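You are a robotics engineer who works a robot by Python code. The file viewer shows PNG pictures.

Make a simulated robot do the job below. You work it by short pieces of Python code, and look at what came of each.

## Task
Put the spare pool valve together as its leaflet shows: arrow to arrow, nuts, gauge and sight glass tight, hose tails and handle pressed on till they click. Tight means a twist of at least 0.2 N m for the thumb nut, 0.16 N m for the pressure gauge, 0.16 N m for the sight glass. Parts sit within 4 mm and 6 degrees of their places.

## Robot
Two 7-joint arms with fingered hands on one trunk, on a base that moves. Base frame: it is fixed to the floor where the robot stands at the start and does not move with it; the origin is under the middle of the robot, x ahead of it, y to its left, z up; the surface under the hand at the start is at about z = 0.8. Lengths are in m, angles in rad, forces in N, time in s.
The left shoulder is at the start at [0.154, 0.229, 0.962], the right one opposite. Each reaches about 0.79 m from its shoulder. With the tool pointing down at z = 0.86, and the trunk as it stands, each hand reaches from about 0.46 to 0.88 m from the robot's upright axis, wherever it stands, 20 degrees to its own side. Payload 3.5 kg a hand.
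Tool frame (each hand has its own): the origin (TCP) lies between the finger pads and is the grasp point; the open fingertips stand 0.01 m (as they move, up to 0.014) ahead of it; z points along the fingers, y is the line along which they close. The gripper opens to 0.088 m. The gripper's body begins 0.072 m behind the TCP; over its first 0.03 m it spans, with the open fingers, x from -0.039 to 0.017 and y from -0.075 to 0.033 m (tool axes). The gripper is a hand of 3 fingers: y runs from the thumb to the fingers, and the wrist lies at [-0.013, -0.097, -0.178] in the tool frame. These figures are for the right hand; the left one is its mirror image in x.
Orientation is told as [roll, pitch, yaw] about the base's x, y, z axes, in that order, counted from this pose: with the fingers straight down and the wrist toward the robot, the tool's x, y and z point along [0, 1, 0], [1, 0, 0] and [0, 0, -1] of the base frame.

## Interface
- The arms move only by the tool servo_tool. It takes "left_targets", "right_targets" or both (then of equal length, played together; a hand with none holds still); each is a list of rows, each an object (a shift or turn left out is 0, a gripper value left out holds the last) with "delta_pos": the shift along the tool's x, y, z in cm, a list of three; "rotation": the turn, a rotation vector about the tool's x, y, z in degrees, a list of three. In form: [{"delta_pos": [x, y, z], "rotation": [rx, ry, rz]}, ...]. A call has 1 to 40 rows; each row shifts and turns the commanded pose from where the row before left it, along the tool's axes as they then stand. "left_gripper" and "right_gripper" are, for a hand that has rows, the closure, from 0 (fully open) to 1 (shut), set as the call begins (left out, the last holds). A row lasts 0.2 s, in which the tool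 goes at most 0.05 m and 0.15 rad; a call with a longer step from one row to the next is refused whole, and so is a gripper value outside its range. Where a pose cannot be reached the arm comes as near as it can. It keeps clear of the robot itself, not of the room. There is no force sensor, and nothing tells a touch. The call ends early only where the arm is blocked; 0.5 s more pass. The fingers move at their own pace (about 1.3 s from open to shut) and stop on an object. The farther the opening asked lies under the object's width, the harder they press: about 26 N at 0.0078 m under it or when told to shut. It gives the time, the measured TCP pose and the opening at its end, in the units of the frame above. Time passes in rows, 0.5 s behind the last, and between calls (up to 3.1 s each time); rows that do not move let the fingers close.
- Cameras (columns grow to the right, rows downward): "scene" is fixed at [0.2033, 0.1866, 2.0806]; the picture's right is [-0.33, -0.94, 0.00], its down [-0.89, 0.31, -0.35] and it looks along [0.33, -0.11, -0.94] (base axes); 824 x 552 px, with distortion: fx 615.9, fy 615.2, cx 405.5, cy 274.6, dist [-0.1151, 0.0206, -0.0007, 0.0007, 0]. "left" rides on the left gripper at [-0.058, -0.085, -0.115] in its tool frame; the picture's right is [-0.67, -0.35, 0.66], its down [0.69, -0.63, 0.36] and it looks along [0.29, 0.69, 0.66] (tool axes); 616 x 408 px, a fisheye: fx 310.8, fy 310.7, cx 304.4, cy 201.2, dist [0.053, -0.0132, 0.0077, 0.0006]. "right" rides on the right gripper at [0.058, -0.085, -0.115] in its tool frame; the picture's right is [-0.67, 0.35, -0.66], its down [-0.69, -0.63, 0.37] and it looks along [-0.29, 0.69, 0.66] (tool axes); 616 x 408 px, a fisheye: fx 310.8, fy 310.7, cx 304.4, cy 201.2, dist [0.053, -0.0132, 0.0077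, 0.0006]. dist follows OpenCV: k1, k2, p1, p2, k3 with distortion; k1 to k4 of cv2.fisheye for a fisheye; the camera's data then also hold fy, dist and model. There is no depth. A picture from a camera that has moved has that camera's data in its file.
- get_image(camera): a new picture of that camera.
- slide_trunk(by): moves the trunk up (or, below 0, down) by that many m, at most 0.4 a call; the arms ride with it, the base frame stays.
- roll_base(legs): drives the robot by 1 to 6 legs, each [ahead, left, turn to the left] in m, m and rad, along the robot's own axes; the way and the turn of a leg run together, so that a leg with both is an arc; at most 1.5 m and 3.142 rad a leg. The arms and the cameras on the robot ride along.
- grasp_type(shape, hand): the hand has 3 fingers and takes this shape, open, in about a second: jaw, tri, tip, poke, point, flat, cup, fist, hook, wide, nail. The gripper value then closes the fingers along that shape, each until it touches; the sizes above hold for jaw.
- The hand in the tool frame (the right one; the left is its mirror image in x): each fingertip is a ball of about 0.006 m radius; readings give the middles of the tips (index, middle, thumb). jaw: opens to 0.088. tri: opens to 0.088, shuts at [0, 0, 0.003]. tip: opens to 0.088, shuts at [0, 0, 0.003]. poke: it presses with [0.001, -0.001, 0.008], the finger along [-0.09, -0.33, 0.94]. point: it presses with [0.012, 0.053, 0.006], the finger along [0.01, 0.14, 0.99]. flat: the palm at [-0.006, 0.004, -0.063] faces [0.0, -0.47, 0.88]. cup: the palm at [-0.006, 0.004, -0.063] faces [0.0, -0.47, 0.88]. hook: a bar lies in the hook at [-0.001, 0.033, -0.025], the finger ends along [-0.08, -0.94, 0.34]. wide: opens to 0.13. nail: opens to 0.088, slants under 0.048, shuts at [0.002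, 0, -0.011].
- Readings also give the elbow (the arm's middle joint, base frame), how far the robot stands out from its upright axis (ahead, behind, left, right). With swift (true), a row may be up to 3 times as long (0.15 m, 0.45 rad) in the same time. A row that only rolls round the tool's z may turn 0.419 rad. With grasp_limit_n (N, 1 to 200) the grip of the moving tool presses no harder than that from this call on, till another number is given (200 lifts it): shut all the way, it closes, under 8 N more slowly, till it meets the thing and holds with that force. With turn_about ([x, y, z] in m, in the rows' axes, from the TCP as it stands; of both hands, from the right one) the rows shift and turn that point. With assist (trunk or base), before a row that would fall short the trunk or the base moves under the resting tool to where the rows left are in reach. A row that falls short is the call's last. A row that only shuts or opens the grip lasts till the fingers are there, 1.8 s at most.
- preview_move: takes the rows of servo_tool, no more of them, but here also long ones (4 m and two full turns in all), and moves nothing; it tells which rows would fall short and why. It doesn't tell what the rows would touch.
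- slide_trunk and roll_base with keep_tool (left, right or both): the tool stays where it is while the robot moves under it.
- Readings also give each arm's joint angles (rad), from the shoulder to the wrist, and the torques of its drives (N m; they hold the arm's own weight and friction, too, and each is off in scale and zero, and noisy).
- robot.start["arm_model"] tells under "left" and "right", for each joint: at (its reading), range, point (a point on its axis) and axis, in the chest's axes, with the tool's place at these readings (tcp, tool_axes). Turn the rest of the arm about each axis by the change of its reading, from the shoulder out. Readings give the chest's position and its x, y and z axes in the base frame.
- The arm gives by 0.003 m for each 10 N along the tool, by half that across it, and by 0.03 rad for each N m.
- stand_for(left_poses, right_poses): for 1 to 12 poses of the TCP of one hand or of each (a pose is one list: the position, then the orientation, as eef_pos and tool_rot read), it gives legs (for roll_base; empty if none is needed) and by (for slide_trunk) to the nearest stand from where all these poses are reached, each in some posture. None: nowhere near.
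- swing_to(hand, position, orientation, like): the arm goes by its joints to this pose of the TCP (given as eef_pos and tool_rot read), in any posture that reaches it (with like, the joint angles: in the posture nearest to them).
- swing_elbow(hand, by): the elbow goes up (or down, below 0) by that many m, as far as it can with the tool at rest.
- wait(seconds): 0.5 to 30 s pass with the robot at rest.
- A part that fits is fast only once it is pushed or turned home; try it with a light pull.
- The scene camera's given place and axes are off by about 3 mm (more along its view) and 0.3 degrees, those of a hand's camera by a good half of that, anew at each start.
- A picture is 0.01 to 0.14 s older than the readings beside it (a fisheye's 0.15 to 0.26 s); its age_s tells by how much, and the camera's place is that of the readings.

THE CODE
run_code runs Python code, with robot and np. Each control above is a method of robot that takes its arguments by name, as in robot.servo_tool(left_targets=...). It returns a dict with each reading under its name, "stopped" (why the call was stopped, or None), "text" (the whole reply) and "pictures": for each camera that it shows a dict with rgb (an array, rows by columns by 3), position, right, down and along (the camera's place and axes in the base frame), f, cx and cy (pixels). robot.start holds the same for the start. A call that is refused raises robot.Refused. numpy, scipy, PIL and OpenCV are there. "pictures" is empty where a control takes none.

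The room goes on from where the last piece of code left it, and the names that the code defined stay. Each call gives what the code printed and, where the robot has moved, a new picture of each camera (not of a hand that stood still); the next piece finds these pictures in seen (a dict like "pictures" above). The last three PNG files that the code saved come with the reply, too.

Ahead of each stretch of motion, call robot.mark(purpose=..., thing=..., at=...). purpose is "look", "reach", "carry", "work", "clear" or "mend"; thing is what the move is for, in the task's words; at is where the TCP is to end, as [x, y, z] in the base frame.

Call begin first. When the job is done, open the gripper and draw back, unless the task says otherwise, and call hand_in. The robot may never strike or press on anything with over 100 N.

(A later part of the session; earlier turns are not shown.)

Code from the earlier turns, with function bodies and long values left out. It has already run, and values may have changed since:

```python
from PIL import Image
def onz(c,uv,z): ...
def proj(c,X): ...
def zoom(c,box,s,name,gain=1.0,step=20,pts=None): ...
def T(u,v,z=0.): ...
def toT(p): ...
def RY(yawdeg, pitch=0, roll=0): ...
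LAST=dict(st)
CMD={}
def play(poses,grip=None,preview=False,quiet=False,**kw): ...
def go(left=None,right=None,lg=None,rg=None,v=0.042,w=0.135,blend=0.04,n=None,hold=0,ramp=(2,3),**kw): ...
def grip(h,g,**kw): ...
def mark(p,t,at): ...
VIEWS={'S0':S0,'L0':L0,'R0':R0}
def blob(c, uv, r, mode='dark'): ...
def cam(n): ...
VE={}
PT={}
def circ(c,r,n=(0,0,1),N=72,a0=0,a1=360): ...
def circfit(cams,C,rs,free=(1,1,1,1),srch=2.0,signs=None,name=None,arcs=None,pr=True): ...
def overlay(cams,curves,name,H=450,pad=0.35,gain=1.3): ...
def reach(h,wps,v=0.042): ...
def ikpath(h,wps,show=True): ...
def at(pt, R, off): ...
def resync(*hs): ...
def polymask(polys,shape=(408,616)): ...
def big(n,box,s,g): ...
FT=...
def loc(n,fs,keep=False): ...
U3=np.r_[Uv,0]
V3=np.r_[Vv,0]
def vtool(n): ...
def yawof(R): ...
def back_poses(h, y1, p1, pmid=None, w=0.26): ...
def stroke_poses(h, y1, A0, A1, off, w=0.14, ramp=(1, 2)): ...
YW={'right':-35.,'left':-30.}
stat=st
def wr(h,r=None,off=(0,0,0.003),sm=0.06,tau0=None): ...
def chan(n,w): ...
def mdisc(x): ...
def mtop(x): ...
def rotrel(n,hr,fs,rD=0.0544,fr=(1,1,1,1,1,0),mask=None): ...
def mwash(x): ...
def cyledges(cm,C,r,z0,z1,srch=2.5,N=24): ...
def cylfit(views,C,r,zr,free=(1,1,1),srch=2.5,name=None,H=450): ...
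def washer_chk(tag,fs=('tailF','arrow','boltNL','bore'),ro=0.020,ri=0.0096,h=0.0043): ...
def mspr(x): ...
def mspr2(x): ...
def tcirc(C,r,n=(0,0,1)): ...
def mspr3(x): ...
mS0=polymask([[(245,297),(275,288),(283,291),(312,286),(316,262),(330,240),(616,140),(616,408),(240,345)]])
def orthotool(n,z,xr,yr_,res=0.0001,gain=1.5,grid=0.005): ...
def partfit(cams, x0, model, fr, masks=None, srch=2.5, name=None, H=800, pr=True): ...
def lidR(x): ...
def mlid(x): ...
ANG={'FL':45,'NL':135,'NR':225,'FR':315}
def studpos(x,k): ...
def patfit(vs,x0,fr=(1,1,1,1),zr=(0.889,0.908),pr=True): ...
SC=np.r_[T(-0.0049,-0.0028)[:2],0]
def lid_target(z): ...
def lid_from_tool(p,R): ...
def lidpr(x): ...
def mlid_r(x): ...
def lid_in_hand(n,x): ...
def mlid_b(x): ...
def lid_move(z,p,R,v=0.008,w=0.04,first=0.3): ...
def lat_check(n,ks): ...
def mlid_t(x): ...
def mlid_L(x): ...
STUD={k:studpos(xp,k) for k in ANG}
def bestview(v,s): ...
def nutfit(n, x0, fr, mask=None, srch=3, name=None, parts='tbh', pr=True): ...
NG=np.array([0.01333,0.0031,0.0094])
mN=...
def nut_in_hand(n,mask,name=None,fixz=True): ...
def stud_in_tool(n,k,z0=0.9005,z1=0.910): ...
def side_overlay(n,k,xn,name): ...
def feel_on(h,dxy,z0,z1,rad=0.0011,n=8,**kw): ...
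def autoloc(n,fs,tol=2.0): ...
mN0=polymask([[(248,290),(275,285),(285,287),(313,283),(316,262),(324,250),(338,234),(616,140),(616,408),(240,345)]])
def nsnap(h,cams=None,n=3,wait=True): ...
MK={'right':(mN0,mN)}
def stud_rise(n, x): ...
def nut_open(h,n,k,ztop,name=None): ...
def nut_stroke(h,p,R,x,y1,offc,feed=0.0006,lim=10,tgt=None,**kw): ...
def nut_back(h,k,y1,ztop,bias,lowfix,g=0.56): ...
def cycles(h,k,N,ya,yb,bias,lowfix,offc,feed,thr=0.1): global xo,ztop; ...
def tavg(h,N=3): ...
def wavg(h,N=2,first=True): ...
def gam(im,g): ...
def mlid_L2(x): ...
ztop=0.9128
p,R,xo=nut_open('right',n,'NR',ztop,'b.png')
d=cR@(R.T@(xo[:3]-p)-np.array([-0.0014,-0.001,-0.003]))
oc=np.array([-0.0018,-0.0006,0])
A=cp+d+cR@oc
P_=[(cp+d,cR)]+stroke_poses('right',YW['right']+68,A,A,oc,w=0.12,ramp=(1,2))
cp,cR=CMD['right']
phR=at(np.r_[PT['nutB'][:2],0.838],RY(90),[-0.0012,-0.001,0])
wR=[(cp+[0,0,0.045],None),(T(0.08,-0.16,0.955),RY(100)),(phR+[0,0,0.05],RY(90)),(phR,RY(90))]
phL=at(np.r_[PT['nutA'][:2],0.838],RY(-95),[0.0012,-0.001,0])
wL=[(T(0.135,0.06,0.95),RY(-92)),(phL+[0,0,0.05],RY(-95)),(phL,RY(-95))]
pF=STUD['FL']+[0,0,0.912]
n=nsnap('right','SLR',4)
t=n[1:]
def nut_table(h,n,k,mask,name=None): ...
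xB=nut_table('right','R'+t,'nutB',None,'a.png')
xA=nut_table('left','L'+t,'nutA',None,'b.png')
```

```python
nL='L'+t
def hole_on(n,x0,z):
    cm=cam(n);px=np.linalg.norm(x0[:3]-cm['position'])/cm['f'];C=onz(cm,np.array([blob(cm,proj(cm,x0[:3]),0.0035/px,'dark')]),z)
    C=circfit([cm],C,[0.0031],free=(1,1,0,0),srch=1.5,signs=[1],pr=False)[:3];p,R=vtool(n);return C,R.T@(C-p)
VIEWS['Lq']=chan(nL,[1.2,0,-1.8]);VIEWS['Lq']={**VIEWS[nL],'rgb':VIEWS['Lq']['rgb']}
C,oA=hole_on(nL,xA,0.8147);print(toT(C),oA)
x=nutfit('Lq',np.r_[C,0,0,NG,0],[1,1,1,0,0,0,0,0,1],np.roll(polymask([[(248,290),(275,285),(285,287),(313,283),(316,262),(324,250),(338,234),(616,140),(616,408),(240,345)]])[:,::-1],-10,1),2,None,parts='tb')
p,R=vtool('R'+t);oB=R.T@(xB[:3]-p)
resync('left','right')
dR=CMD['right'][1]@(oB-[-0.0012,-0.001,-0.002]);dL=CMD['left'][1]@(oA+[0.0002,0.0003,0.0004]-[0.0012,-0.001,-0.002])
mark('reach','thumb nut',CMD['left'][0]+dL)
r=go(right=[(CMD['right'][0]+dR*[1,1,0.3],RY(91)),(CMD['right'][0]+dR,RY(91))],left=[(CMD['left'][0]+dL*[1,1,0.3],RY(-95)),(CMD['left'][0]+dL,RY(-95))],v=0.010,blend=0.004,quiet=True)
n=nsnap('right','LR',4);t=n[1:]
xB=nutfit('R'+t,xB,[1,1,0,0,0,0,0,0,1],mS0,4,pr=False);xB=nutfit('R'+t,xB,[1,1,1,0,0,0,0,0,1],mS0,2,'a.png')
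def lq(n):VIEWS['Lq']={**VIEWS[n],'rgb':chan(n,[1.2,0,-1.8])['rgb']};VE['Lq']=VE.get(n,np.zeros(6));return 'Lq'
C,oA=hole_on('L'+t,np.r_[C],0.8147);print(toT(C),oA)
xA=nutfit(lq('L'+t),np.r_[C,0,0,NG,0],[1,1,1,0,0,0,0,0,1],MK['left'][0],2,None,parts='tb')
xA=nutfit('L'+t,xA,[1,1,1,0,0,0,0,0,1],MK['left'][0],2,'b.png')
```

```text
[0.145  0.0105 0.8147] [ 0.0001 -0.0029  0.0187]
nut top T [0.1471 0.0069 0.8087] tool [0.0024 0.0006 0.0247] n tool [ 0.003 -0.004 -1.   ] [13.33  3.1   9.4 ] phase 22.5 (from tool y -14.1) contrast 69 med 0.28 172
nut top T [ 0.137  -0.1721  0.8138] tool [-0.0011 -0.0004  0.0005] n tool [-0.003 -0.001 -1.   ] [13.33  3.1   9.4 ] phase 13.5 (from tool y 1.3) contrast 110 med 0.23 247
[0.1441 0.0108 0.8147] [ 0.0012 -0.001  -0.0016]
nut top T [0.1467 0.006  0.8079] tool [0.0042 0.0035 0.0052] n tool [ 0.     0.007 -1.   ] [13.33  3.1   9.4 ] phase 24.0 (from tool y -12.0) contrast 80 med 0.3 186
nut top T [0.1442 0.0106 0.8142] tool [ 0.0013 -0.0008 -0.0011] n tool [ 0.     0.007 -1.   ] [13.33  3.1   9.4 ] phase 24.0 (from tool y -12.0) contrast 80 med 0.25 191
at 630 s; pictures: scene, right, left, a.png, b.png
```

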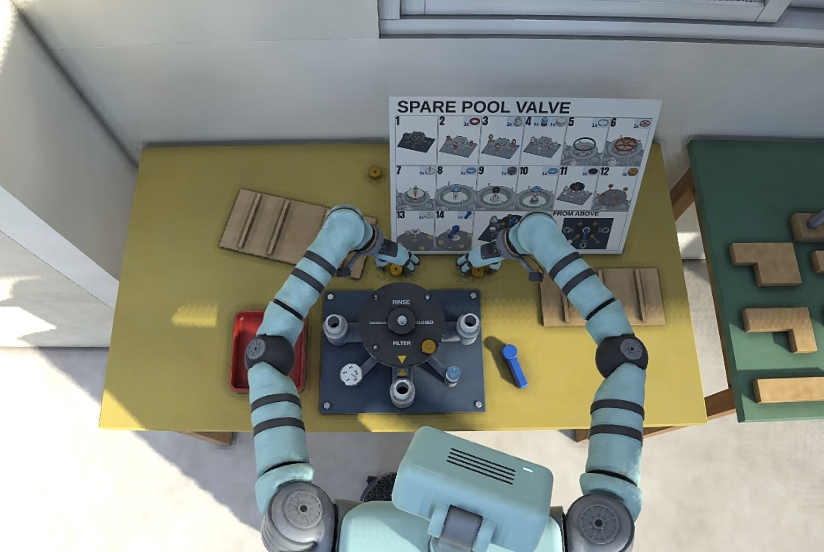

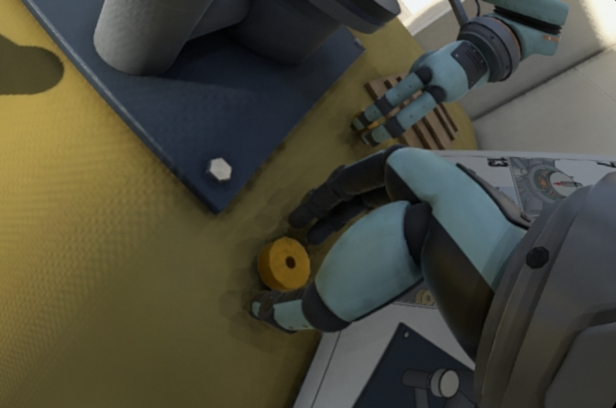

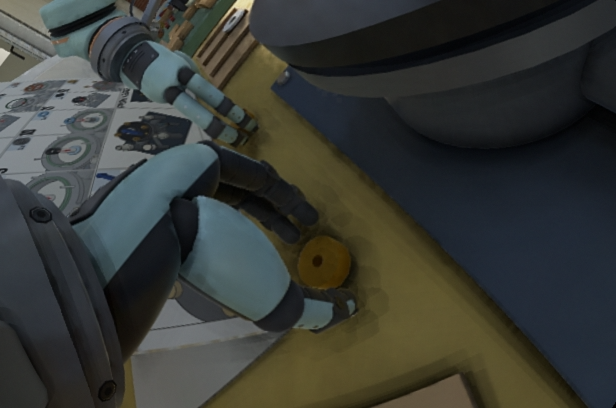

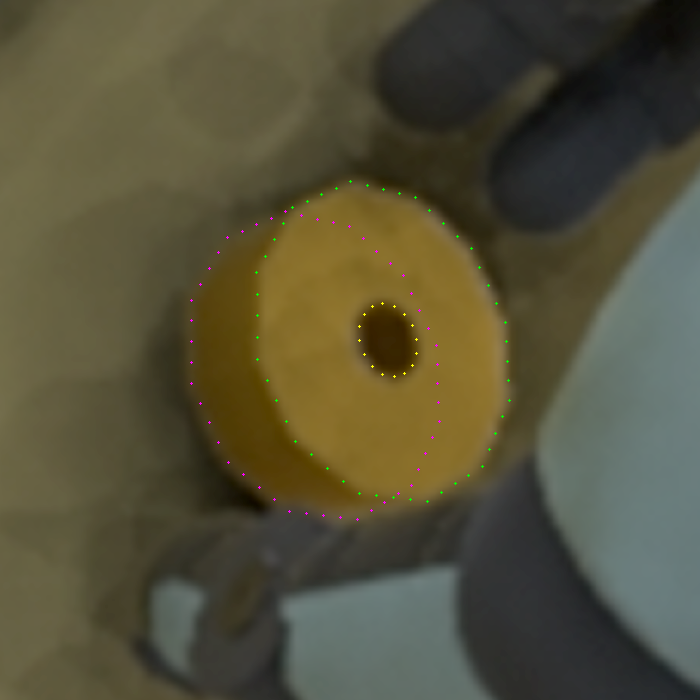

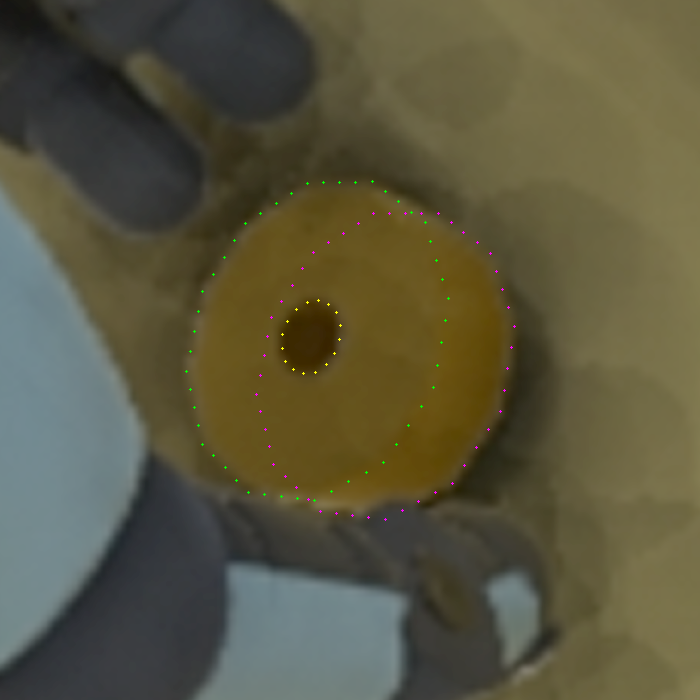

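```python
resync('left','right');(pl,Rl_),(pr_,Rr_)=CMD['left'],CMD['right'];YW['left']=yawof(Rl_)
ol_=np.array([0.0013,-0.0008,0]);A=pl+Rl_@ol_
r=play({'left':stroke_poses('left',YW['left']-11,A,A-[0,0,0.0006],ol_,w=0.12,ramp=(0,0)),'right':[(pr_-[0,0,0.001],Rr_),(pr_-[0,0,0.0021],Rr_)]},quiet=True)
n=nsnap('right','LR',3);t=n[1:]
xB=nutfit('R'+t,xB,[1,1,0,0,0,0,0,0,1],mS0,4,pr=False);xB=nutfit('R'+t,xB,[1,1,1,0,0,0,0,0,1],mS0,2)
xA=nutfit('L'+t,xA,[1,1,0,0,0,0,0,0,1],MK['left'][0],4,pr=False);xA=nutfit('L'+t,xA,[1,1,1,0,0,0,0,0,1],MK['left'][0],2)
def intool(n,x):p,R=vtool(n);return R.T@(x[:3]-p)
if abs(intool('R'+t,xB)[0]+0.001)<0.0017 and abs(intool('L'+t,xA)[0]-0.001)<0.0017:
    r=play({'left':[CMD['left']],'right':[CMD['right']]},{'left':1.0,'right':1.0},grasp_limit_n=10,quiet=True)
    n=nsnap('right','LR',3);t=n[1:]
    for h in('left','right'):print(h,np.array(LAST[h+'_fingertips']).round(4).tolist())
    xB=nutfit('R'+t,xB,[1,1,0,0,0,0,0,0,1],mN,4,pr=False);xB=nutfit('R'+t,xB,[1,1,0,1,1,0,0,0,1],mN,2,'a.png')
    xA=nutfit('L'+t,xA,[1,1,0,0,0,0,0,0,1],MK['left'][1],4,pr=False);xA=nutfit('L'+t,xA,[1,1,0,1,1,0,0,0,1],MK['left'][1],2,'b.png')
```

```text
nut top T [ 0.1376 -0.1711  0.8151] tool [-0.0007 -0.0013 -0.0021] n tool [-0.004  0.    -1.   ] [13.33  3.1   9.4 ] phase 13.5 (from tool y 1.3) contrast 125 med 0.21 246
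nut top T [0.1448 0.0106 0.815 ] tool [ 0.0016 -0.0018 -0.0019] n tool [-0.003  0.002 -1.   ] [13.33  3.1   9.4 ] phase 23.5 (from tool y -1.8) contrast 66 med 0.3 187
left [[-0.005, 0.0156, 0.0045], [0.0105, 0.0142, 0.0045], [-0.0004, -0.0181, 0.0019]]
right [[0.0049, 0.0138, 0.0035], [-0.0089, 0.0144, 0.0026], [-0.0006, -0.0174, 0.003]]
nut top T [ 0.1374 -0.1714  0.8151] tool [-0.0006 -0.0016 -0.002 ] n tool [ 0.007  0.022 -1.   ] [13.33  3.1   9.4 ] phase 15.5 (from tool y 3.3) contrast 72 med 0.26 163
nut top T [0.1443 0.0103 0.815 ] tool [ 0.0012 -0.0015 -0.0016] n tool [ 0.013  0.065 -0.998] [13.33  3.1   9.4 ] phase 22.0 (from tool y -3.3) contrast 57 med 0.32 144
at 633 s; pictures: scene, right, left, a.png, b.png
```

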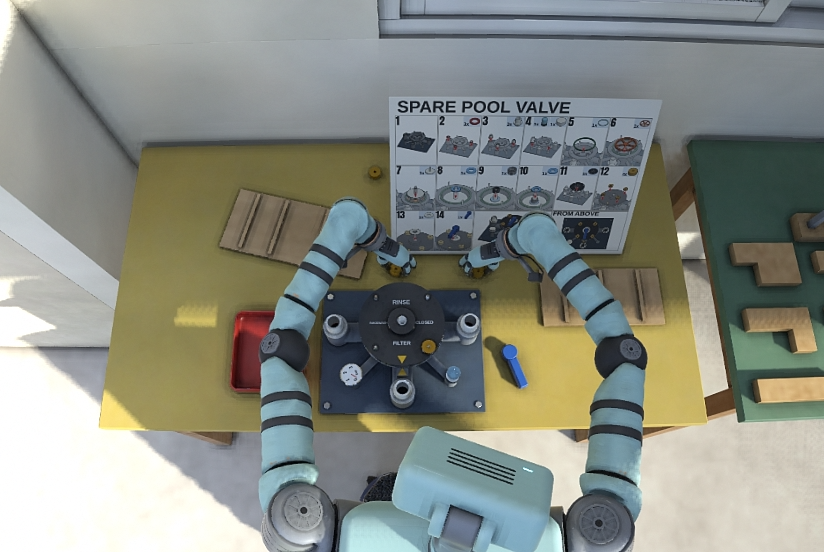

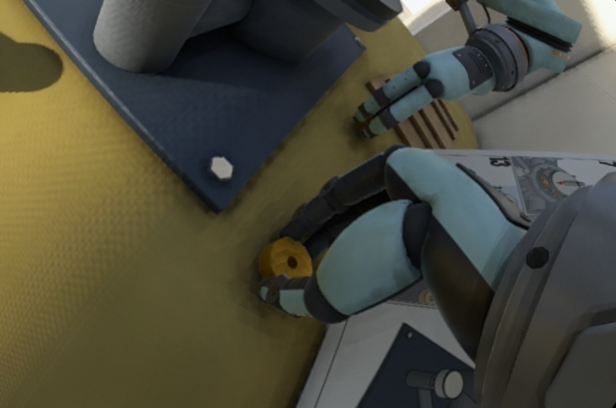

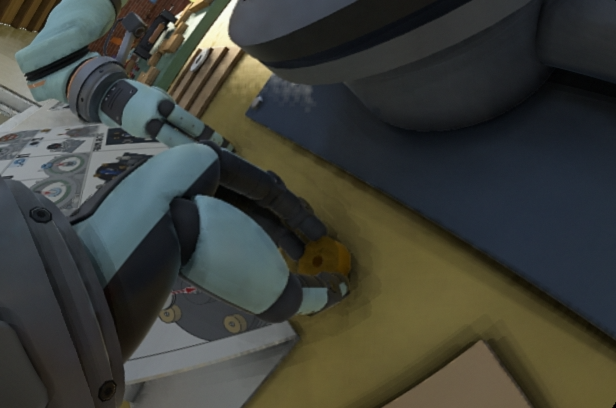

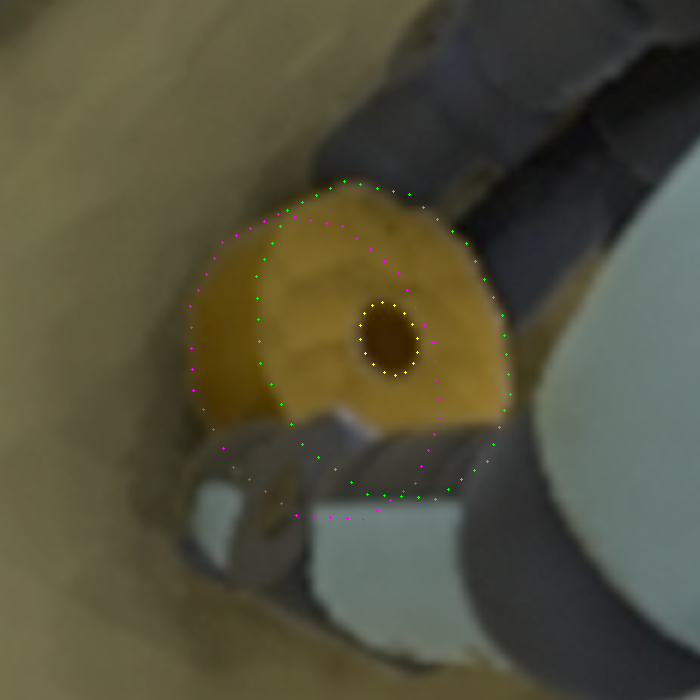

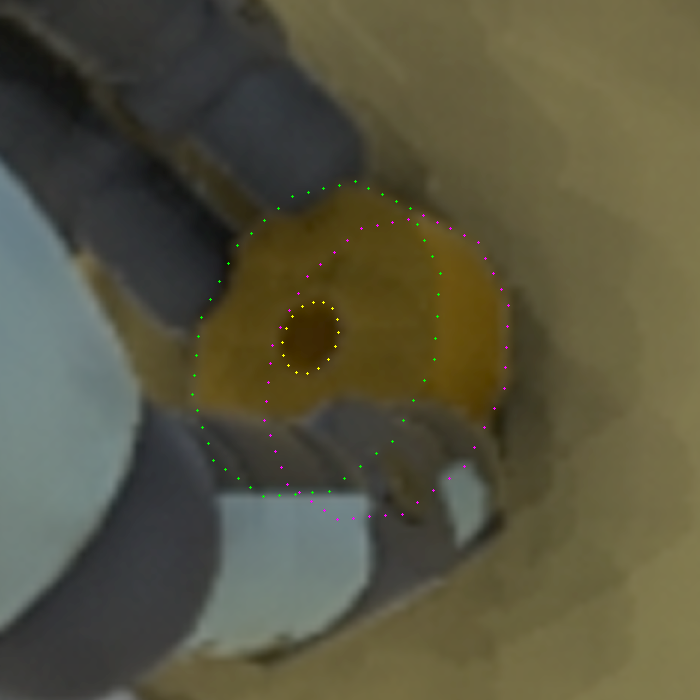

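```python
ONUT={'left':np.array([0.0012,-0.0015,-0.0014]),'right':np.array([-0.0006,-0.0016,-0.002])}
resync('left');cp,cR=CMD['left']
biasL=np.array([0,0,0.003])
ph=at(STUD['FL']+[0,0,0.938],RY(45),ONUT['left'])+biasL
w=[(cp+[0,0,0.10],RY(-100)),(ph+[0,0,0.016]+0.05*U3-0.02*V3,RY(-50)),(ph+[0,0,0.012],RY(35)),(ph,RY(45))]
reach('left',w)
mark('carry','thumb nut',ph)
r=go(left=w,blend=0.03);YW['left']=45
n=nsnap('left','SLR',4)
zoom(VIEWS[n],(260,200,400,340),6,'a.png',1.3)
```

```text
every row is in reach
t 638.6 stopped None
left p [0.5908 0.1115 0.9411] T [0.0492 0.0489] rpyT [-0.1 -0.3 45. ] dev mm [ 0.1 -0.3  1.5] deg [ 0.08 -0.28 -0.  ] w 0.0189
   q [ 2.049  0.937 -1.595  1.913  2.066 -2.133  2.939] elb [0.5057, 0.3649, 1.1789] tau [13.51, 3.26, 4.67, -3.0, -0.3, -0.19, 0.28]
at 639 s; pictures: scene, left, a.png
```

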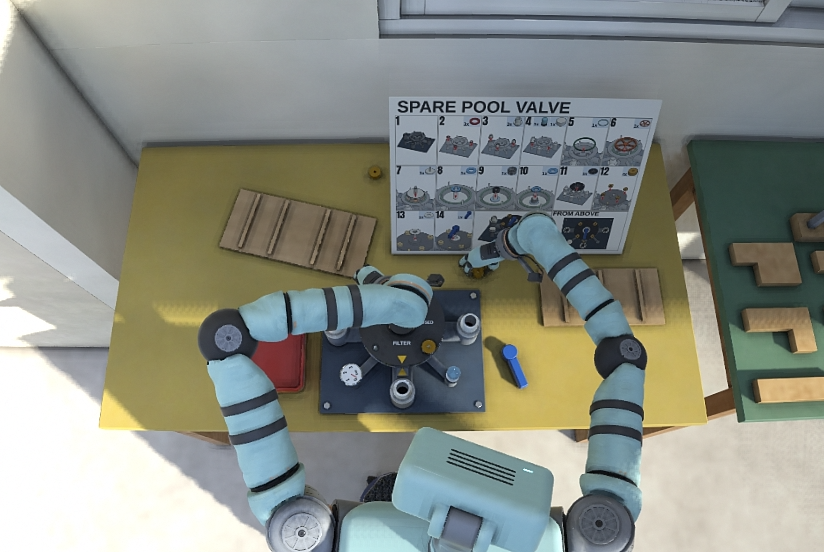

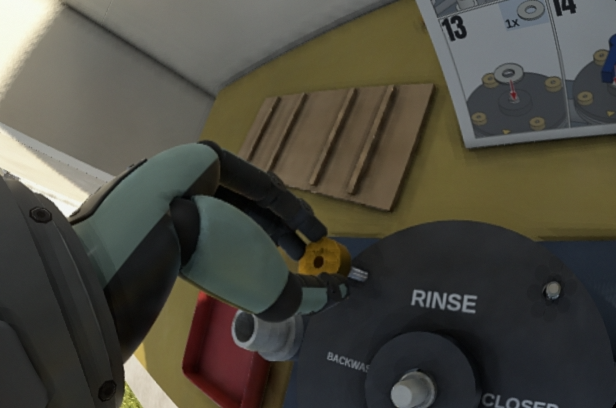

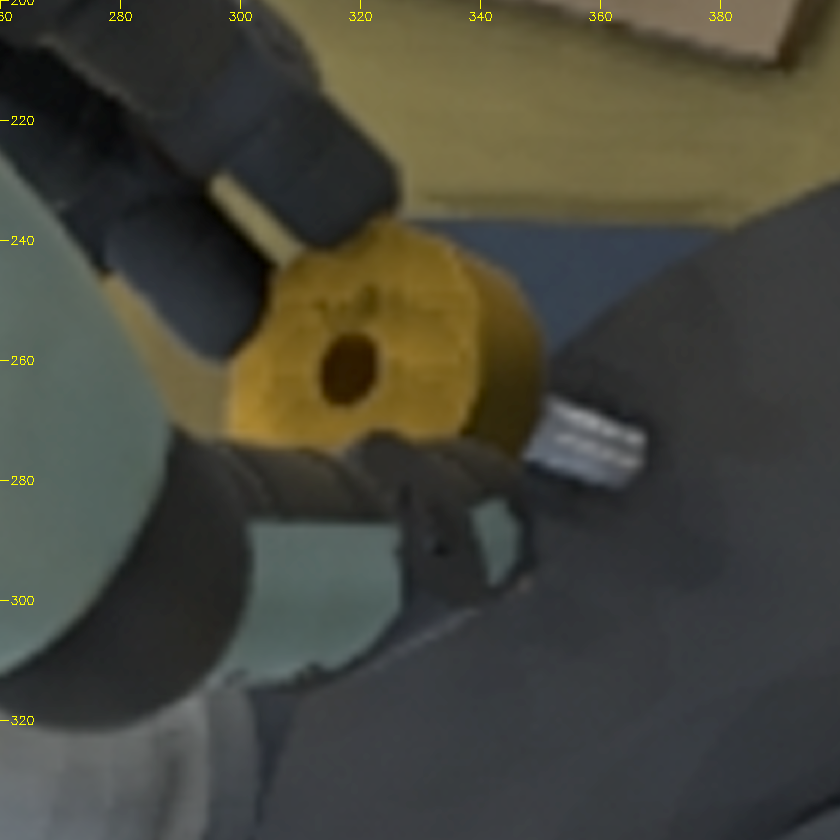

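```python
for k in ANG:PT['top'+k]=STUD[k]+[0,0,0.9152];FT['top'+k]=('circ',[0.0021],[-1])
def nut_in_hand(n,mask,name=None,fixz=True):
    h={'L':'left','R':'right'}[n[0]];p,R=vtool(n);x=np.r_[p+R@ONUT[h],0,0,NG,0];nw=R@np.array([0,0,-1.]);x[3:5]=nw[:2]/nw[2]*0.05
    x=nutfit(n,x,[1,1,0,0,0,0,0,0,1],mask,3,pr=False);x=nutfit(n,x,[1,1,0 if fixz else 1,1,1,0,0,0,1],mask,2,name);return x
print({f:proj(cam(n),PT[f]).round(1) for f in('tailL','stemtop','topFR','leafBL')})
p,R=loc(n,['tailL','stemtop','topFR','leafBL'])
mNL=polymask([[(352,280),(340,270),(322,269),(316,272),(292,271),(286,262),(0,140),(0,408),(360,345)],[(295,262),(307,255),(307,246),(312,243),(320,242),(328,234),(328,220),(270,220)]]);MK['left']=(MK['left'][0],mNL)
xn=nut_in_hand(n,mNL,'a.png');x=nut_in_hand(n,mNL,None,False)
S2=stud_in_tool(n,'FL',0.9005,0.909)
overlay([cam(n)],[circ(STUD['FL']+[0,0,z],0.003,N=24) for z in(0.8985,0.9152)],'b.png',600,0.4,1.8)
overlay([cam(n)],[circ(np.r_[SC[:2],0.8985],0.0861,N=120),circ(np.r_[SC[:2],0.9135],0.0271,N=60),circ(PT['topFR'],0.0021,N=12),circ(PT['stemtop'],0.0046,N=12)],'c.png',900,-0.05,1.8)
```

```text
{'tailL': array([242.5, 324.8]), 'stemtop': array([397.4, 396.1]), 'topFR': array([552.5, 285.4]), 'leafBL': array([465.8, 147.4])}
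L201 corr [-1.6 -0.8 -0.5] [-0.01  0.23  0.14] {'tailL': 0.4, 'stemtop': 0.7, 'topFR': 0.3, 'leafBL': 0.7}
  tool [0.5904 0.1133 0.9387] [0.0482 0.0505]
nut top T [0.0462 0.05   0.9401] tool [ 0.0011 -0.0018 -0.0014] n tool [ 0.005  0.015 -1.   ] [13.33  3.1   9.4 ] phase 25.5 (from tool y -0.5) contrast 56 med 0.22 120
nut top T [0.0463 0.0505 0.9394] tool [ 0.0014 -0.0013 -0.0007] n tool [ 0.     0.011 -1.   ] [13.33  3.1   9.4 ] phase 24.0 (from tool y -2.0) contrast 49 med 0.23 118
stud edges [ 3.29 -2.76] stud top in tool (map) [-0.0003 -0.002   0.0227] seen [-0.0001 -0.0021  0.0227]
at 639 s; pictures: a.png, b.png, c.png
```

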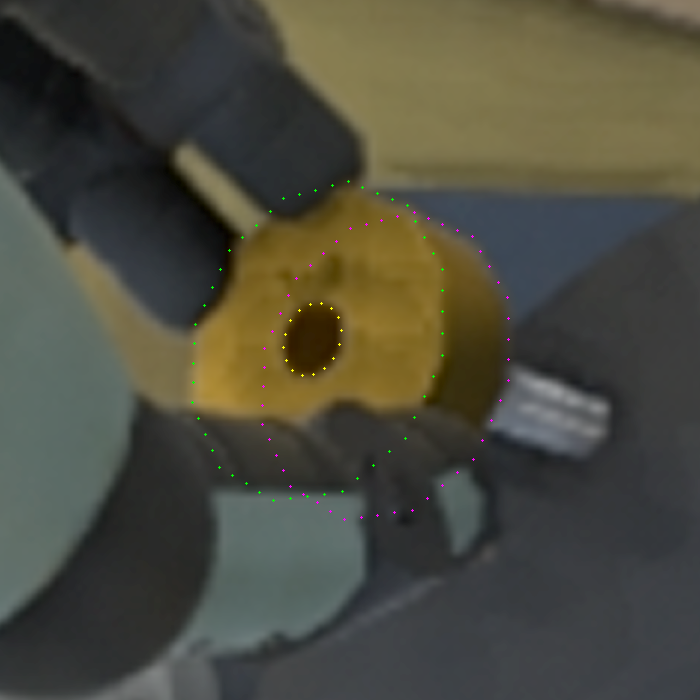

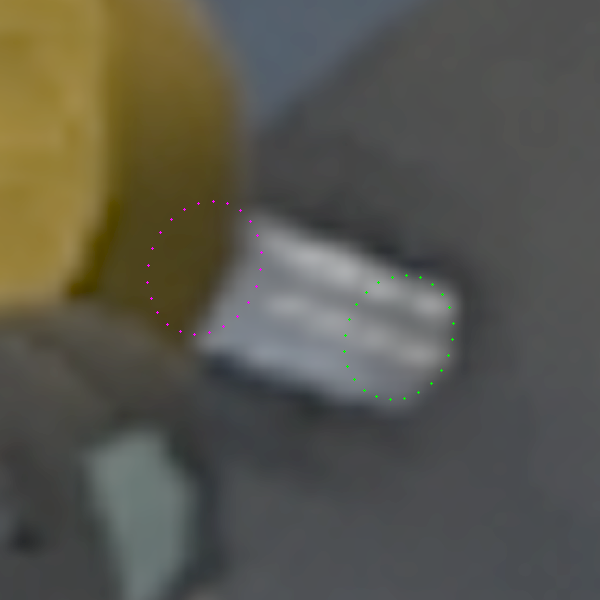

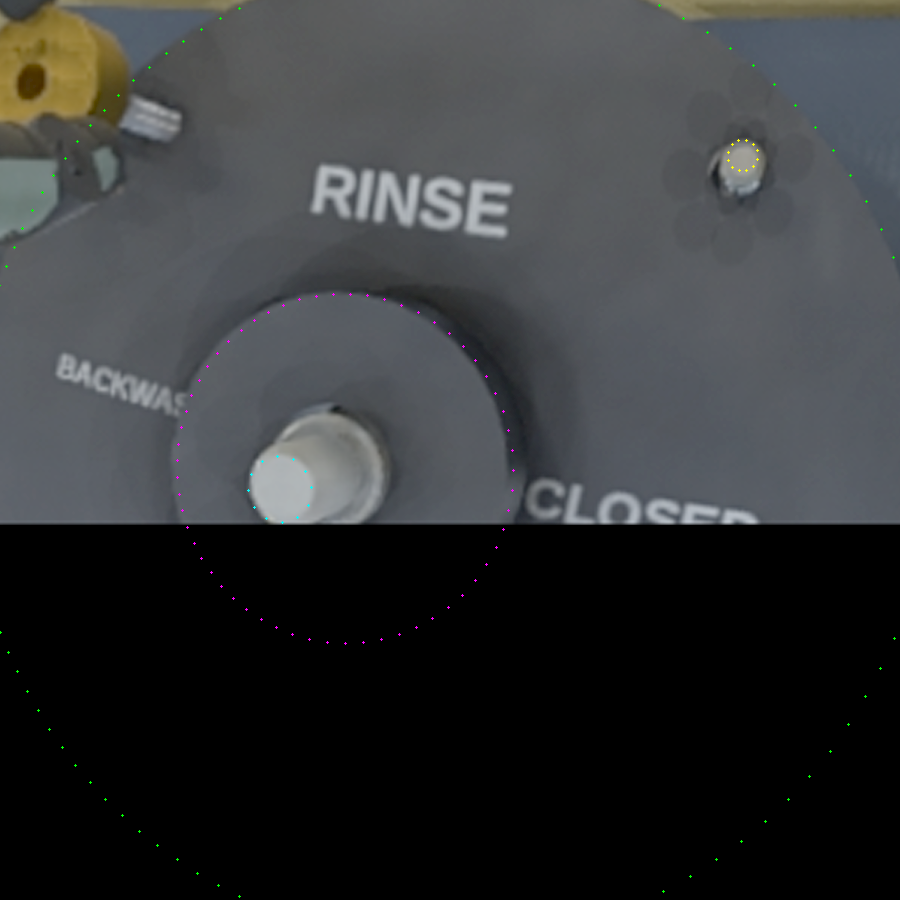

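```python
ONUT['left']=np.array([0.0013,-0.0015,-0.001])
def feel_on(h,dxy,z0,z1,rad=0.0011,n=8,**kw):
    resync(h);cp,cR=CMD[h];c0=cp+cR@np.r_[dxy,0];c0[2]=cp[2];m=max(2,int(np.ceil(z0/0.0035)));P=[c0-[0,0,z0*(i+1)/m] for i in range(m)]
    for i in range(1,n+1):
        a=2*np.pi*i/6;r_=rad*min(1,i/1.5,(n-i)/1.5);P.append(c0+[r_*np.cos(a),r_*np.sin(a),-(z0+(z1-z0)*i/n)])
    mark('carry','thumb nut',P[-1]);return play({h:[(p_,cR) for p_ in P]},**kw)
w0=wr('left')
r=feel_on('left',(-0.0015,-0.0006),0.0095,0.015)
n=nsnap('left','SL',4);wr('left')
FSL=['tailL','stemtop','topFR','leafBL']
p,R=autoloc(n,FSL)
xn=nut_in_hand(n,mNL,'a.png');print('stud in tool',R.T@(PT['topFL']-p))
```

```text
F [0.1 0.1 0.3] Ftool [ 0.1  0.1 -0.3] M [-0.02  0.01 -0.02] sdMz 0.06 chi2 [2.9]
t 641.4 stopped None
left p [0.59   0.1112 0.9251] T [0.0486 0.0483] rpyT [-0.1 -0.3 44.9] dev mm [-0.6  1.1 -0.4] deg [-0.08  0.02 -0.03] w 0.019
   q [ 2.019  0.925 -1.606  1.918  2.025 -2.11   2.946] elb [0.5079, 0.36, 1.175] tau [13.16, 3.22, 4.82, -2.7, -0.33, -0.16, 0.29]
  F [-0.4  0.2  1. ] Ftool [ 0.4 -0.3 -1. ] M [-0.01  0.01 -0.01] sdMz 0.06 chi2 [0.6]
L202 corr [-1.5 -0.5 -1. ] [-0.09  0.21  0.09] {'tailL': 0.3, 'stemtop': 1.1, 'topFR': 0.5, 'leafBL': 0.9}
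  tool [0.5904 0.1123 0.9227] [0.0486 0.0495]
nut top T [0.0472 0.0495 0.9237] tool [ 0.0009 -0.001  -0.001 ] n tool [ 0.018  0.008 -1.   ] [13.33  3.1   9.4 ] phase 25.5 (from tool y -0.5) contrast 62 med 0.17 120
stud in tool [ 0.0006 -0.0015  0.0075]
at 642 s; pictures: scene, left, a.png
```

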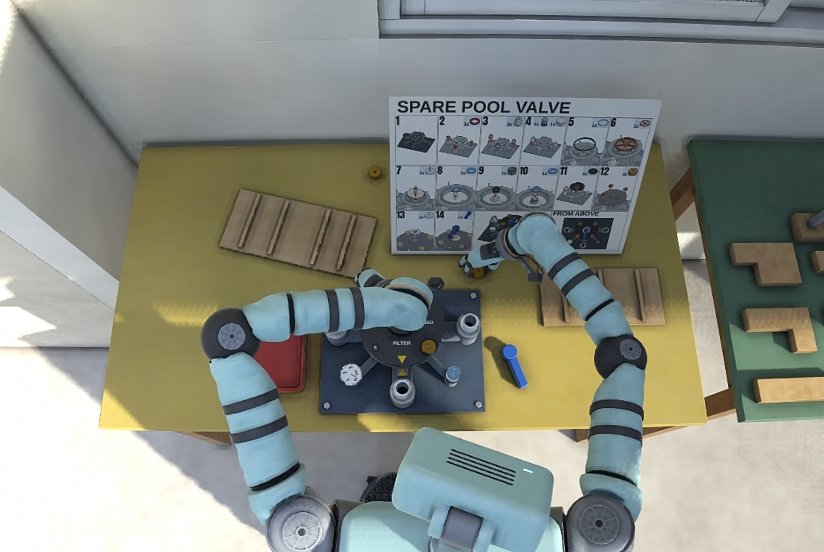

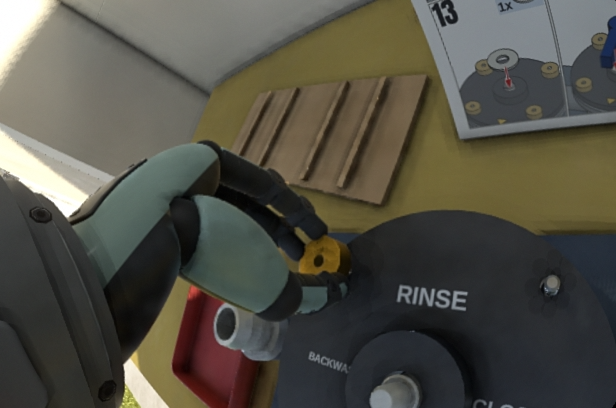

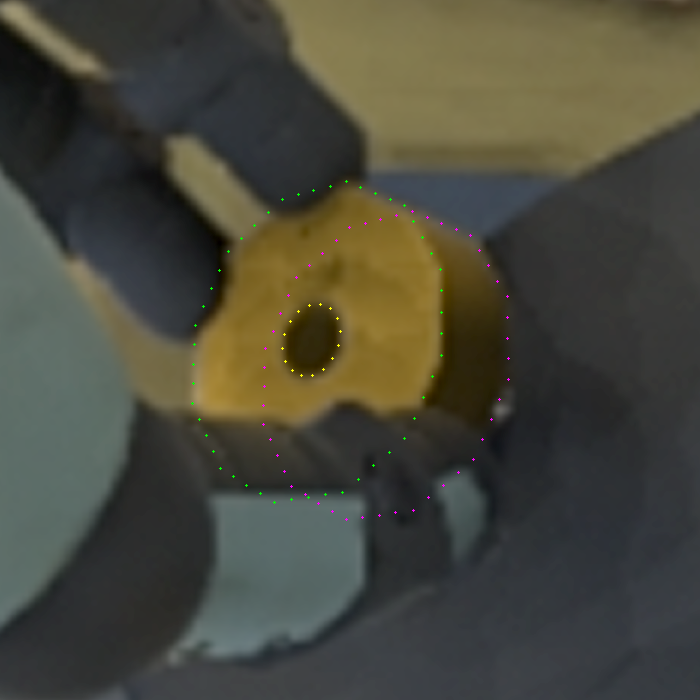

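```python
resync('left');cp,cR=CMD['left'];YW['left']=yawof(cR)
offL=np.array([0.0012,-0.001,0.0])
A0=cp+cR@offL-[0,0,0.0075]
P_=[(cp-[0,0,z],cR) for z in(0.002,0.0045,0.0065,0.0075)]+stroke_poses('left',-125,A0,A0-[0,0,0.001],offL)
mark('work','thumb nut',P_[-1][0])
r=play({'left':P_});stat('left')
n=nsnap('left','SL',4);wr('left')
FS=['tailF','tailR','tailL','boltNR','boltNL','boltFR','arrow','stemtop','topFR','topNL','leafBL']
p,R=autoloc(n,FS)
xn=nut_in_hand(n,mNL,'a.png');print('stud in tool',R.T@(PT['topFL']-p))
```

```text
t 647.5 stopped None
left p [0.587  0.1112 0.9183] T [0.0457 0.0474] rpyT [  -0.1    0.  -124.9] dev mm [-0.9 -0.7  2.2] deg [0.09 0.07 0.06] w 0.0187
   q [ 1.499  0.935 -0.96   1.388  2.726 -1.944 -0.693] elb [0.5206, 0.4035, 1.0576] tau [11.96, 5.33, 3.39, -0.46, 0.14, -0.09, 0.28]
yaw -125 tau [11.96, 5.33, 3.39, -0.46, 0.14, -0.09, 0.28] dev [-0.9 -0.7  2.2] tips [[-5.7, 14.6], [8.6, 13.1], [-0.2, -17.9]]
  F [-2.   3.  -3.7] Ftool [-3.6 -0.1  3.7] M [ 0.   -0.01 -0.01] sdMz 0.05 chi2 [1.1]
L203 corr [ 0.3 -2.1 -2.4] [-0.   -0.08  0.25] {'tailF': 0.6, 'tailL': 0.3, 'boltNR': 11.8, 'boltNL': 0.8, 'arrow': 17.5, 'stemtop': 1.4, 'topNL': 1.2}
  tool [0.5863 0.1116 0.9157] [0.0449 0.0475]
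nut top T [0.0476 0.0502 0.9167] tool [ 0.0006 -0.0037 -0.001 ] n tool [ 0.019  0.042 -0.999] [13.33  3.1   9.4 ] phase 9.5 (from tool y 3.4) contrast 58 med 0.27 93
stud in tool [ 0.001  -0.0024  0.0005]
at 648 s; pictures: scene, left, a.png
```

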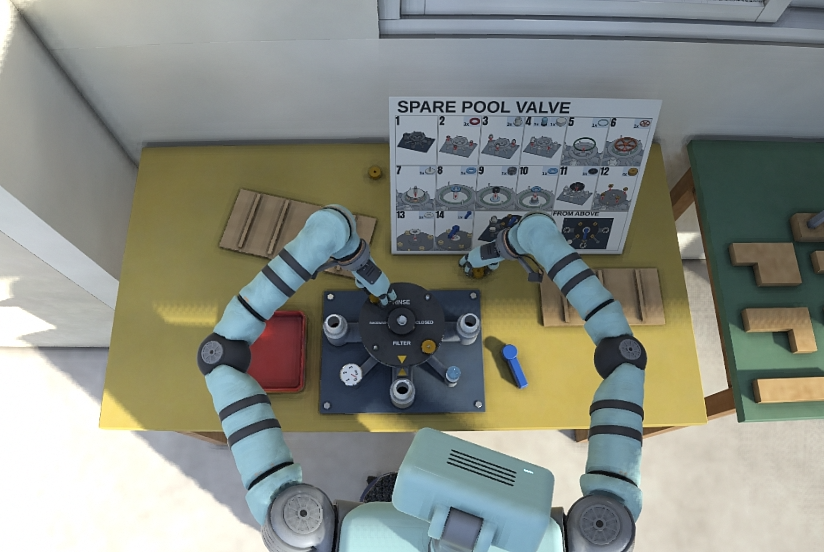

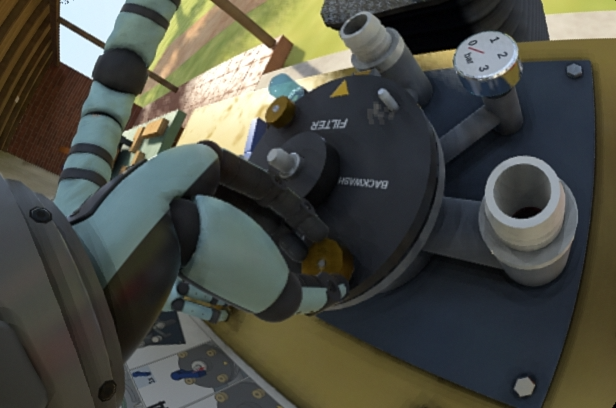

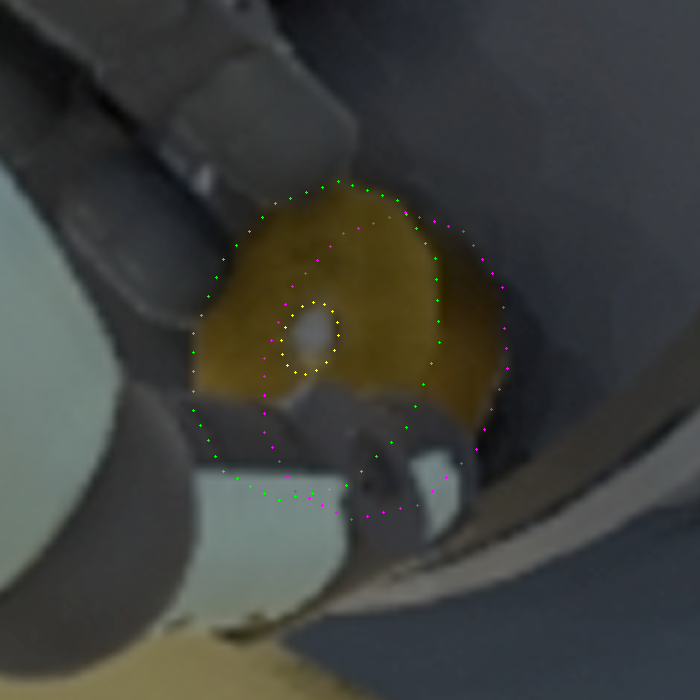

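```python
FS=FSL
def nut_back(h,k,y1,ztop,bias,lowfix,g=0.56):
    cp,cR=CMD[h];sx=-1 if h=='right' else 1
    resync(h);cp,cR=CMD[h]
    p1=at(STUD[k]+[0,0,ztop],RY(y1),[0.0014*sx,-0.001,-0.0028])+bias
    pm=(cp+lowfix+p1)/2;pm[2]=p1[2]+0.0005
    mark('work','thumb nut',p1)
    return play({h:back_poses(h,y1,p1,pm)},{h:g},quiet=True)
def cycles(h,k,N,ya,yb,bias,lowfix,offc,feed,thr=0.14,stop_rise=0.0019):
    global ztop,xo,rise
    for i in range(N):
        r=nut_back(h,k,ya,ztop,bias,lowfix)
        n=nsnap(h);p,R,xo=nut_open(h,n,k,ztop,'a.png');rise=stud_rise(n,xo)[0]
        o=R.T@(xo[:3]-p)
        if r['stopped'] or np.linalg.norm(o[:2])>0.006 or abs(xo[2]-ztop)>0.002:print('check',r['stopped']);return
        ztop=0.5*(xo[2]+0.9152-rise)-0.0004
        sx=-1 if h=='right' else 1
        r=nut_stroke(h,p,R,xo,yb,offc,feed=feed,tgt=[0.0014*sx,-0.001,-0.003])
        w_=wr(h);stat(h)
        if r['stopped'] or abs(w_[5])>thr or rise>=stop_rise:print('stop',r['stopped']);break
    n=nsnap(h);return nut_in_hand(n,MK[h][1],'b.png')
biasFL=0.0005*U3-0.0014*V3+[0,0,0.0024];ztop=0.9158
xn=cycles('left','FL',3,45,-125,biasFL,np.zeros(3),np.array([0.0008,-0.0012,0]),0.0005)
```

```text
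L204 corr [-0.9 -0.7 -0.6] [-0.13  0.05 -0.  ] {'tailL': 0.4, 'topFR': 0.2, 'leafBL': 2.4}
  tool [0.591  0.1133 0.9128] [0.0488 0.0506]
nut top T [0.0476 0.0488 0.9153] tool [-0.0005 -0.0022 -0.0025] n tool [-0.001  0.001 -1.   ] [13.33  3.1   9.4 ] phase 8.0 (from tool y 11.8) contrast 35 med 0.51 192
  stud tip over nut top -0.2 mm (104)
  F [  4.1 -10.2  -0.1] Ftool [10.6  2.8  0.1] M [ 0.02 -0.01 -0.03] sdMz 0.05 chi2 [3.2]
yaw -125 tau [16.7, 2.56, 6.45, -1.13, 0.23, 1.68, -0.07] dev [0.  1.6 0.9] tips [[-5.4, 13.1], [9.1, 12.2], [-1.9, -17.7]]
L205 corr [-0.7 -0.7  0.5] [-0.09  0.06  0.09] {'tailL': 0.2, 'topFR': 0.2, 'leafBL': 1.1}
  tool [0.5903 0.1081 0.9133] [0.0499 0.0455]
nut top T [0.0474 0.0489 0.9143] tool [ 0.0042  0.0006 -0.001 ] n tool [-0.     0.003 -1.   ] [13.33  3.1   9.4 ] phase 7.5 (from tool y 11.7) contrast 83 med 0.28 171
  stud tip over nut top 0.0 mm (110)
  F [ 2.  -7.1 -0.1] Ftool [6.9 2.6 0.1] M [-0.02  0.01 -0.09] sdMz 0.05 chi2 [1.3]
yaw -125 tau [15.19, 3.71, 6.07, -0.79, 0.47, 1.34, -0.04] dev [0.3 2.1 0.8] tips [[-5.7, 13.3], [8.9, 12.8], [-1.4, -18.3]]
L206 corr [-0.9 -0.1 -1.5] [-0.09  0.05  0.12] {'tailL': 0.2, 'topFR': 0.1, 'leafBL': 1.4}
  tool [0.5899 0.1086 0.9112] [0.0493 0.0458]
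nut top T [0.0474 0.0489 0.9138] tool [ 0.0035  0.0008 -0.0026] n tool [ 0.    -0.003 -1.   ] [13.33  3.1   9.4 ] phase 18.0 (from tool y -8.2) contrast 89 med 0.28 172
  stud tip over nut top 0.4 mm (103)
  F [ 6.7 -8.8  0.5] Ftool [11.  -0.1 -0.5] M [ 0.01  0.   -0.03] sdMz 0.05 chi2 [1.9]
yaw -125 tau [16.66, 4.03, 6.62, -2.1, -0.17, 1.43, -0.12] dev [0.5 2.4 0.7] tips [[-4.7, 13.1], [9.3, 13.7], [-1.8, -18.3]]
nut top T [0.0496 0.0466 0.911 ] tool [ 0.0019 -0.0006 -0.001 ] n tool [-0.01  0.03 -1.  ] [13.33  3.1   9.4 ] phase 7.0 (from tool y 0.5) contrast 40 med 0.2 64
at 675 s; pictures: scene, left, a.png, b.png
```

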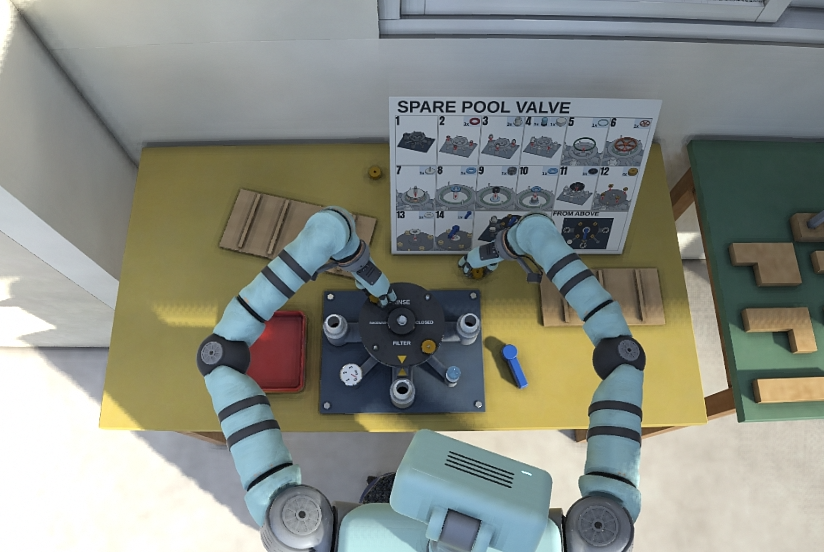

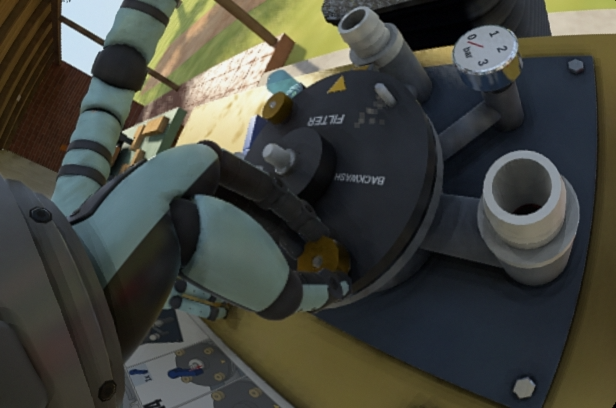

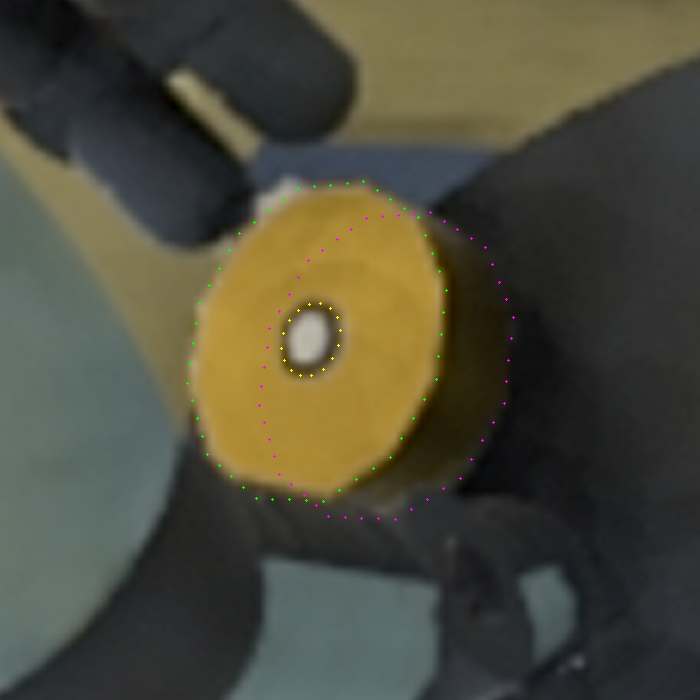

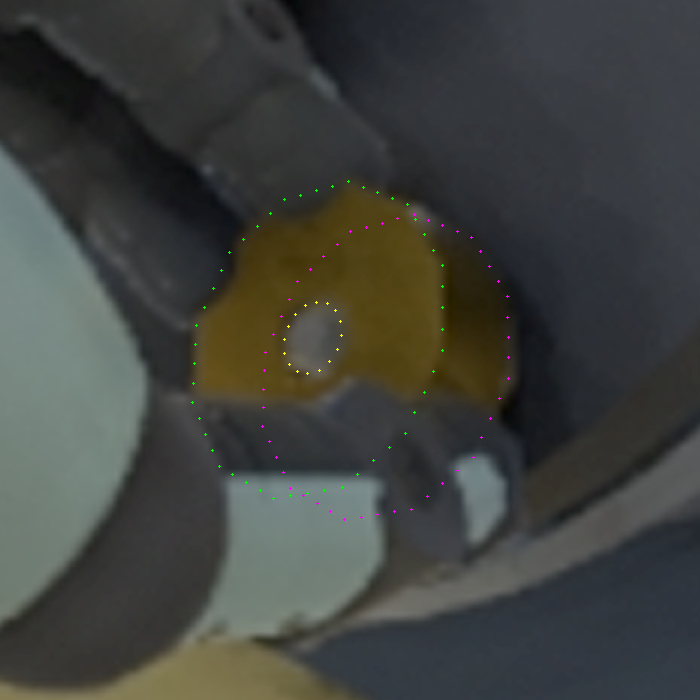

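```python
FL_={'left':np.array([6.7,-8.8,0]),'right':np.zeros(3)}
def cycles(h,k,N,ya,yb,bias,offc,feed,thr=0.14,stop_rise=0.0019):
    global ztop,xo,rise
    for i in range(N):
        fix=-0.00033*FL_[h]*[1,1,0]
        r=nut_back(h,k,ya,ztop,bias+fix,fix)
        n=nsnap(h);p,R,xo=nut_open(h,n,k,ztop,'a.png');rise=stud_rise(n,xo)[0];FL_[h]=np.zeros(3)
        o=R.T@(xo[:3]-p)
        if r['stopped'] or np.linalg.norm(o[:2])>0.006 or abs(xo[2]-ztop)>0.0025:print('check',r['stopped']);return
        ztop=0.5*(xo[2]+0.9152-rise)-0.0004
        sx=-1 if h=='right' else 1
        r=nut_stroke(h,p,R,xo,yb,offc,feed=feed,tgt=[0.0014*sx,-0.001,-0.003])
        w_=wr(h);stat(h);FL_[h]=w_[:3]
        if r['stopped'] or abs(w_[5])>thr or rise>=stop_rise:print('stop',r['stopped']);break
    n=nsnap(h);return nut_in_hand(n,MK[h][1],'b.png')
offL=np.array([0.0025,-0.0009,0])
xn=cycles('left','FL',3,45,-125,biasFL,offL,0.0005)
```

```text
L208 corr [-1.8 -0.7 -1.3] [0.02 0.22 0.07] {'tailL': 0.4, 'stemtop': 0.7, 'topFR': 0.4, 'leafBL': 1.7}
  tool [0.588  0.1105 0.9119] [0.0469 0.047 ]
nut top T [0.0469 0.049  0.914 ] tool [ 0.0014  0.0014 -0.0021] n tool [ 0.002  0.008 -1.   ] [13.33  3.1   9.4 ] phase 6.0 (from tool y 9.9) contrast 96 med 0.33 205
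  stud tip over nut top 0.6 mm (86)
  F [-1.6 -1.8  1.1] Ftool [ 0.5  2.3 -1.1] M [-0.   -0.02 -0.02] sdMz 0.05 chi2 [5.8]
yaw -125 tau [14.81, 5.1, 5.46, 0.28, 0.74, 0.82, 0.23] dev [-1.1  1.   1.6] tips [[-6.2, 12.2], [8.8, 15.2], [-1.4, -17.5]]
L209 corr [-0.6 -0.3 -0.7] [-0.13  0.04  0.11] {'tailL': 0.2, 'topFR': 0.2, 'leafBL': 1.4}
  tool [0.5911 0.1119 0.9133] [0.0494 0.0493]
nut top T [0.0474 0.0489 0.913 ] tool [ 0.0011 -0.0017  0.0002] n tool [ 0.001  0.007 -1.   ] [13.33  3.1   9.4 ] phase 17.5 (from tool y -8.8) contrast 100 med 0.25 166
  stud tip over nut top 1.2 mm (91)
  F [-0.3 -4.7 -0.1] Ftool [3.6 3.  0.1] M [ 0.01  0.   -0.11] sdMz 0.05 chi2 [1.7]
yaw -125 tau [15.13, 3.42, 5.59, -0.51, 0.68, 1.01, 0.08] dev [ 1.   1.5 -0.4] tips [[-4.9, 13.9], [10.0, 16.0], [-1.3, -15.9]]
L210 corr [-3.3 -1.5 -0.7] [-0.08  0.24  0.06] {'tailL': 0.4, 'stemtop': 0.9, 'topFR': 0.5, 'leafBL': 1.1}
  tool [0.5887 0.11   0.9109] [0.0477 0.0467]
nut top T [0.0472 0.0489 0.9133] tool [ 0.0019  0.0012 -0.0024] n tool [ 0.002 -0.004 -1.   ] [13.33  3.1   9.4 ] phase 4.0 (from tool y 8.0) contrast 70 med 0.3 194
  stud tip over nut top 1.6 mm (82)
  F [-1.6  0.9  0.4] Ftool [-1.7  0.8 -0.4] M [-0.   -0.01  0.06] sdMz 0.05 chi2 [3.6]
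yaw -125 tau [14.05, 5.84, 4.9, -0.19, 0.51, 0.4, 0.34] dev [-1.3  1.6  2.9] tips [[-4.7, 11.8], [10.4, 13.9], [-0.1, -16.8]]
nut top T [0.0457 0.0508 0.9106] tool [ 0.0004 -0.0028 -0.001 ] n tool [-0.217 -0.365 -0.905] [13.33  3.1   9.4 ] phase 23.0 (from tool y -13.3) contrast 21 med 0.26 39
at 703 s; pictures: scene, a.png, b.png
```

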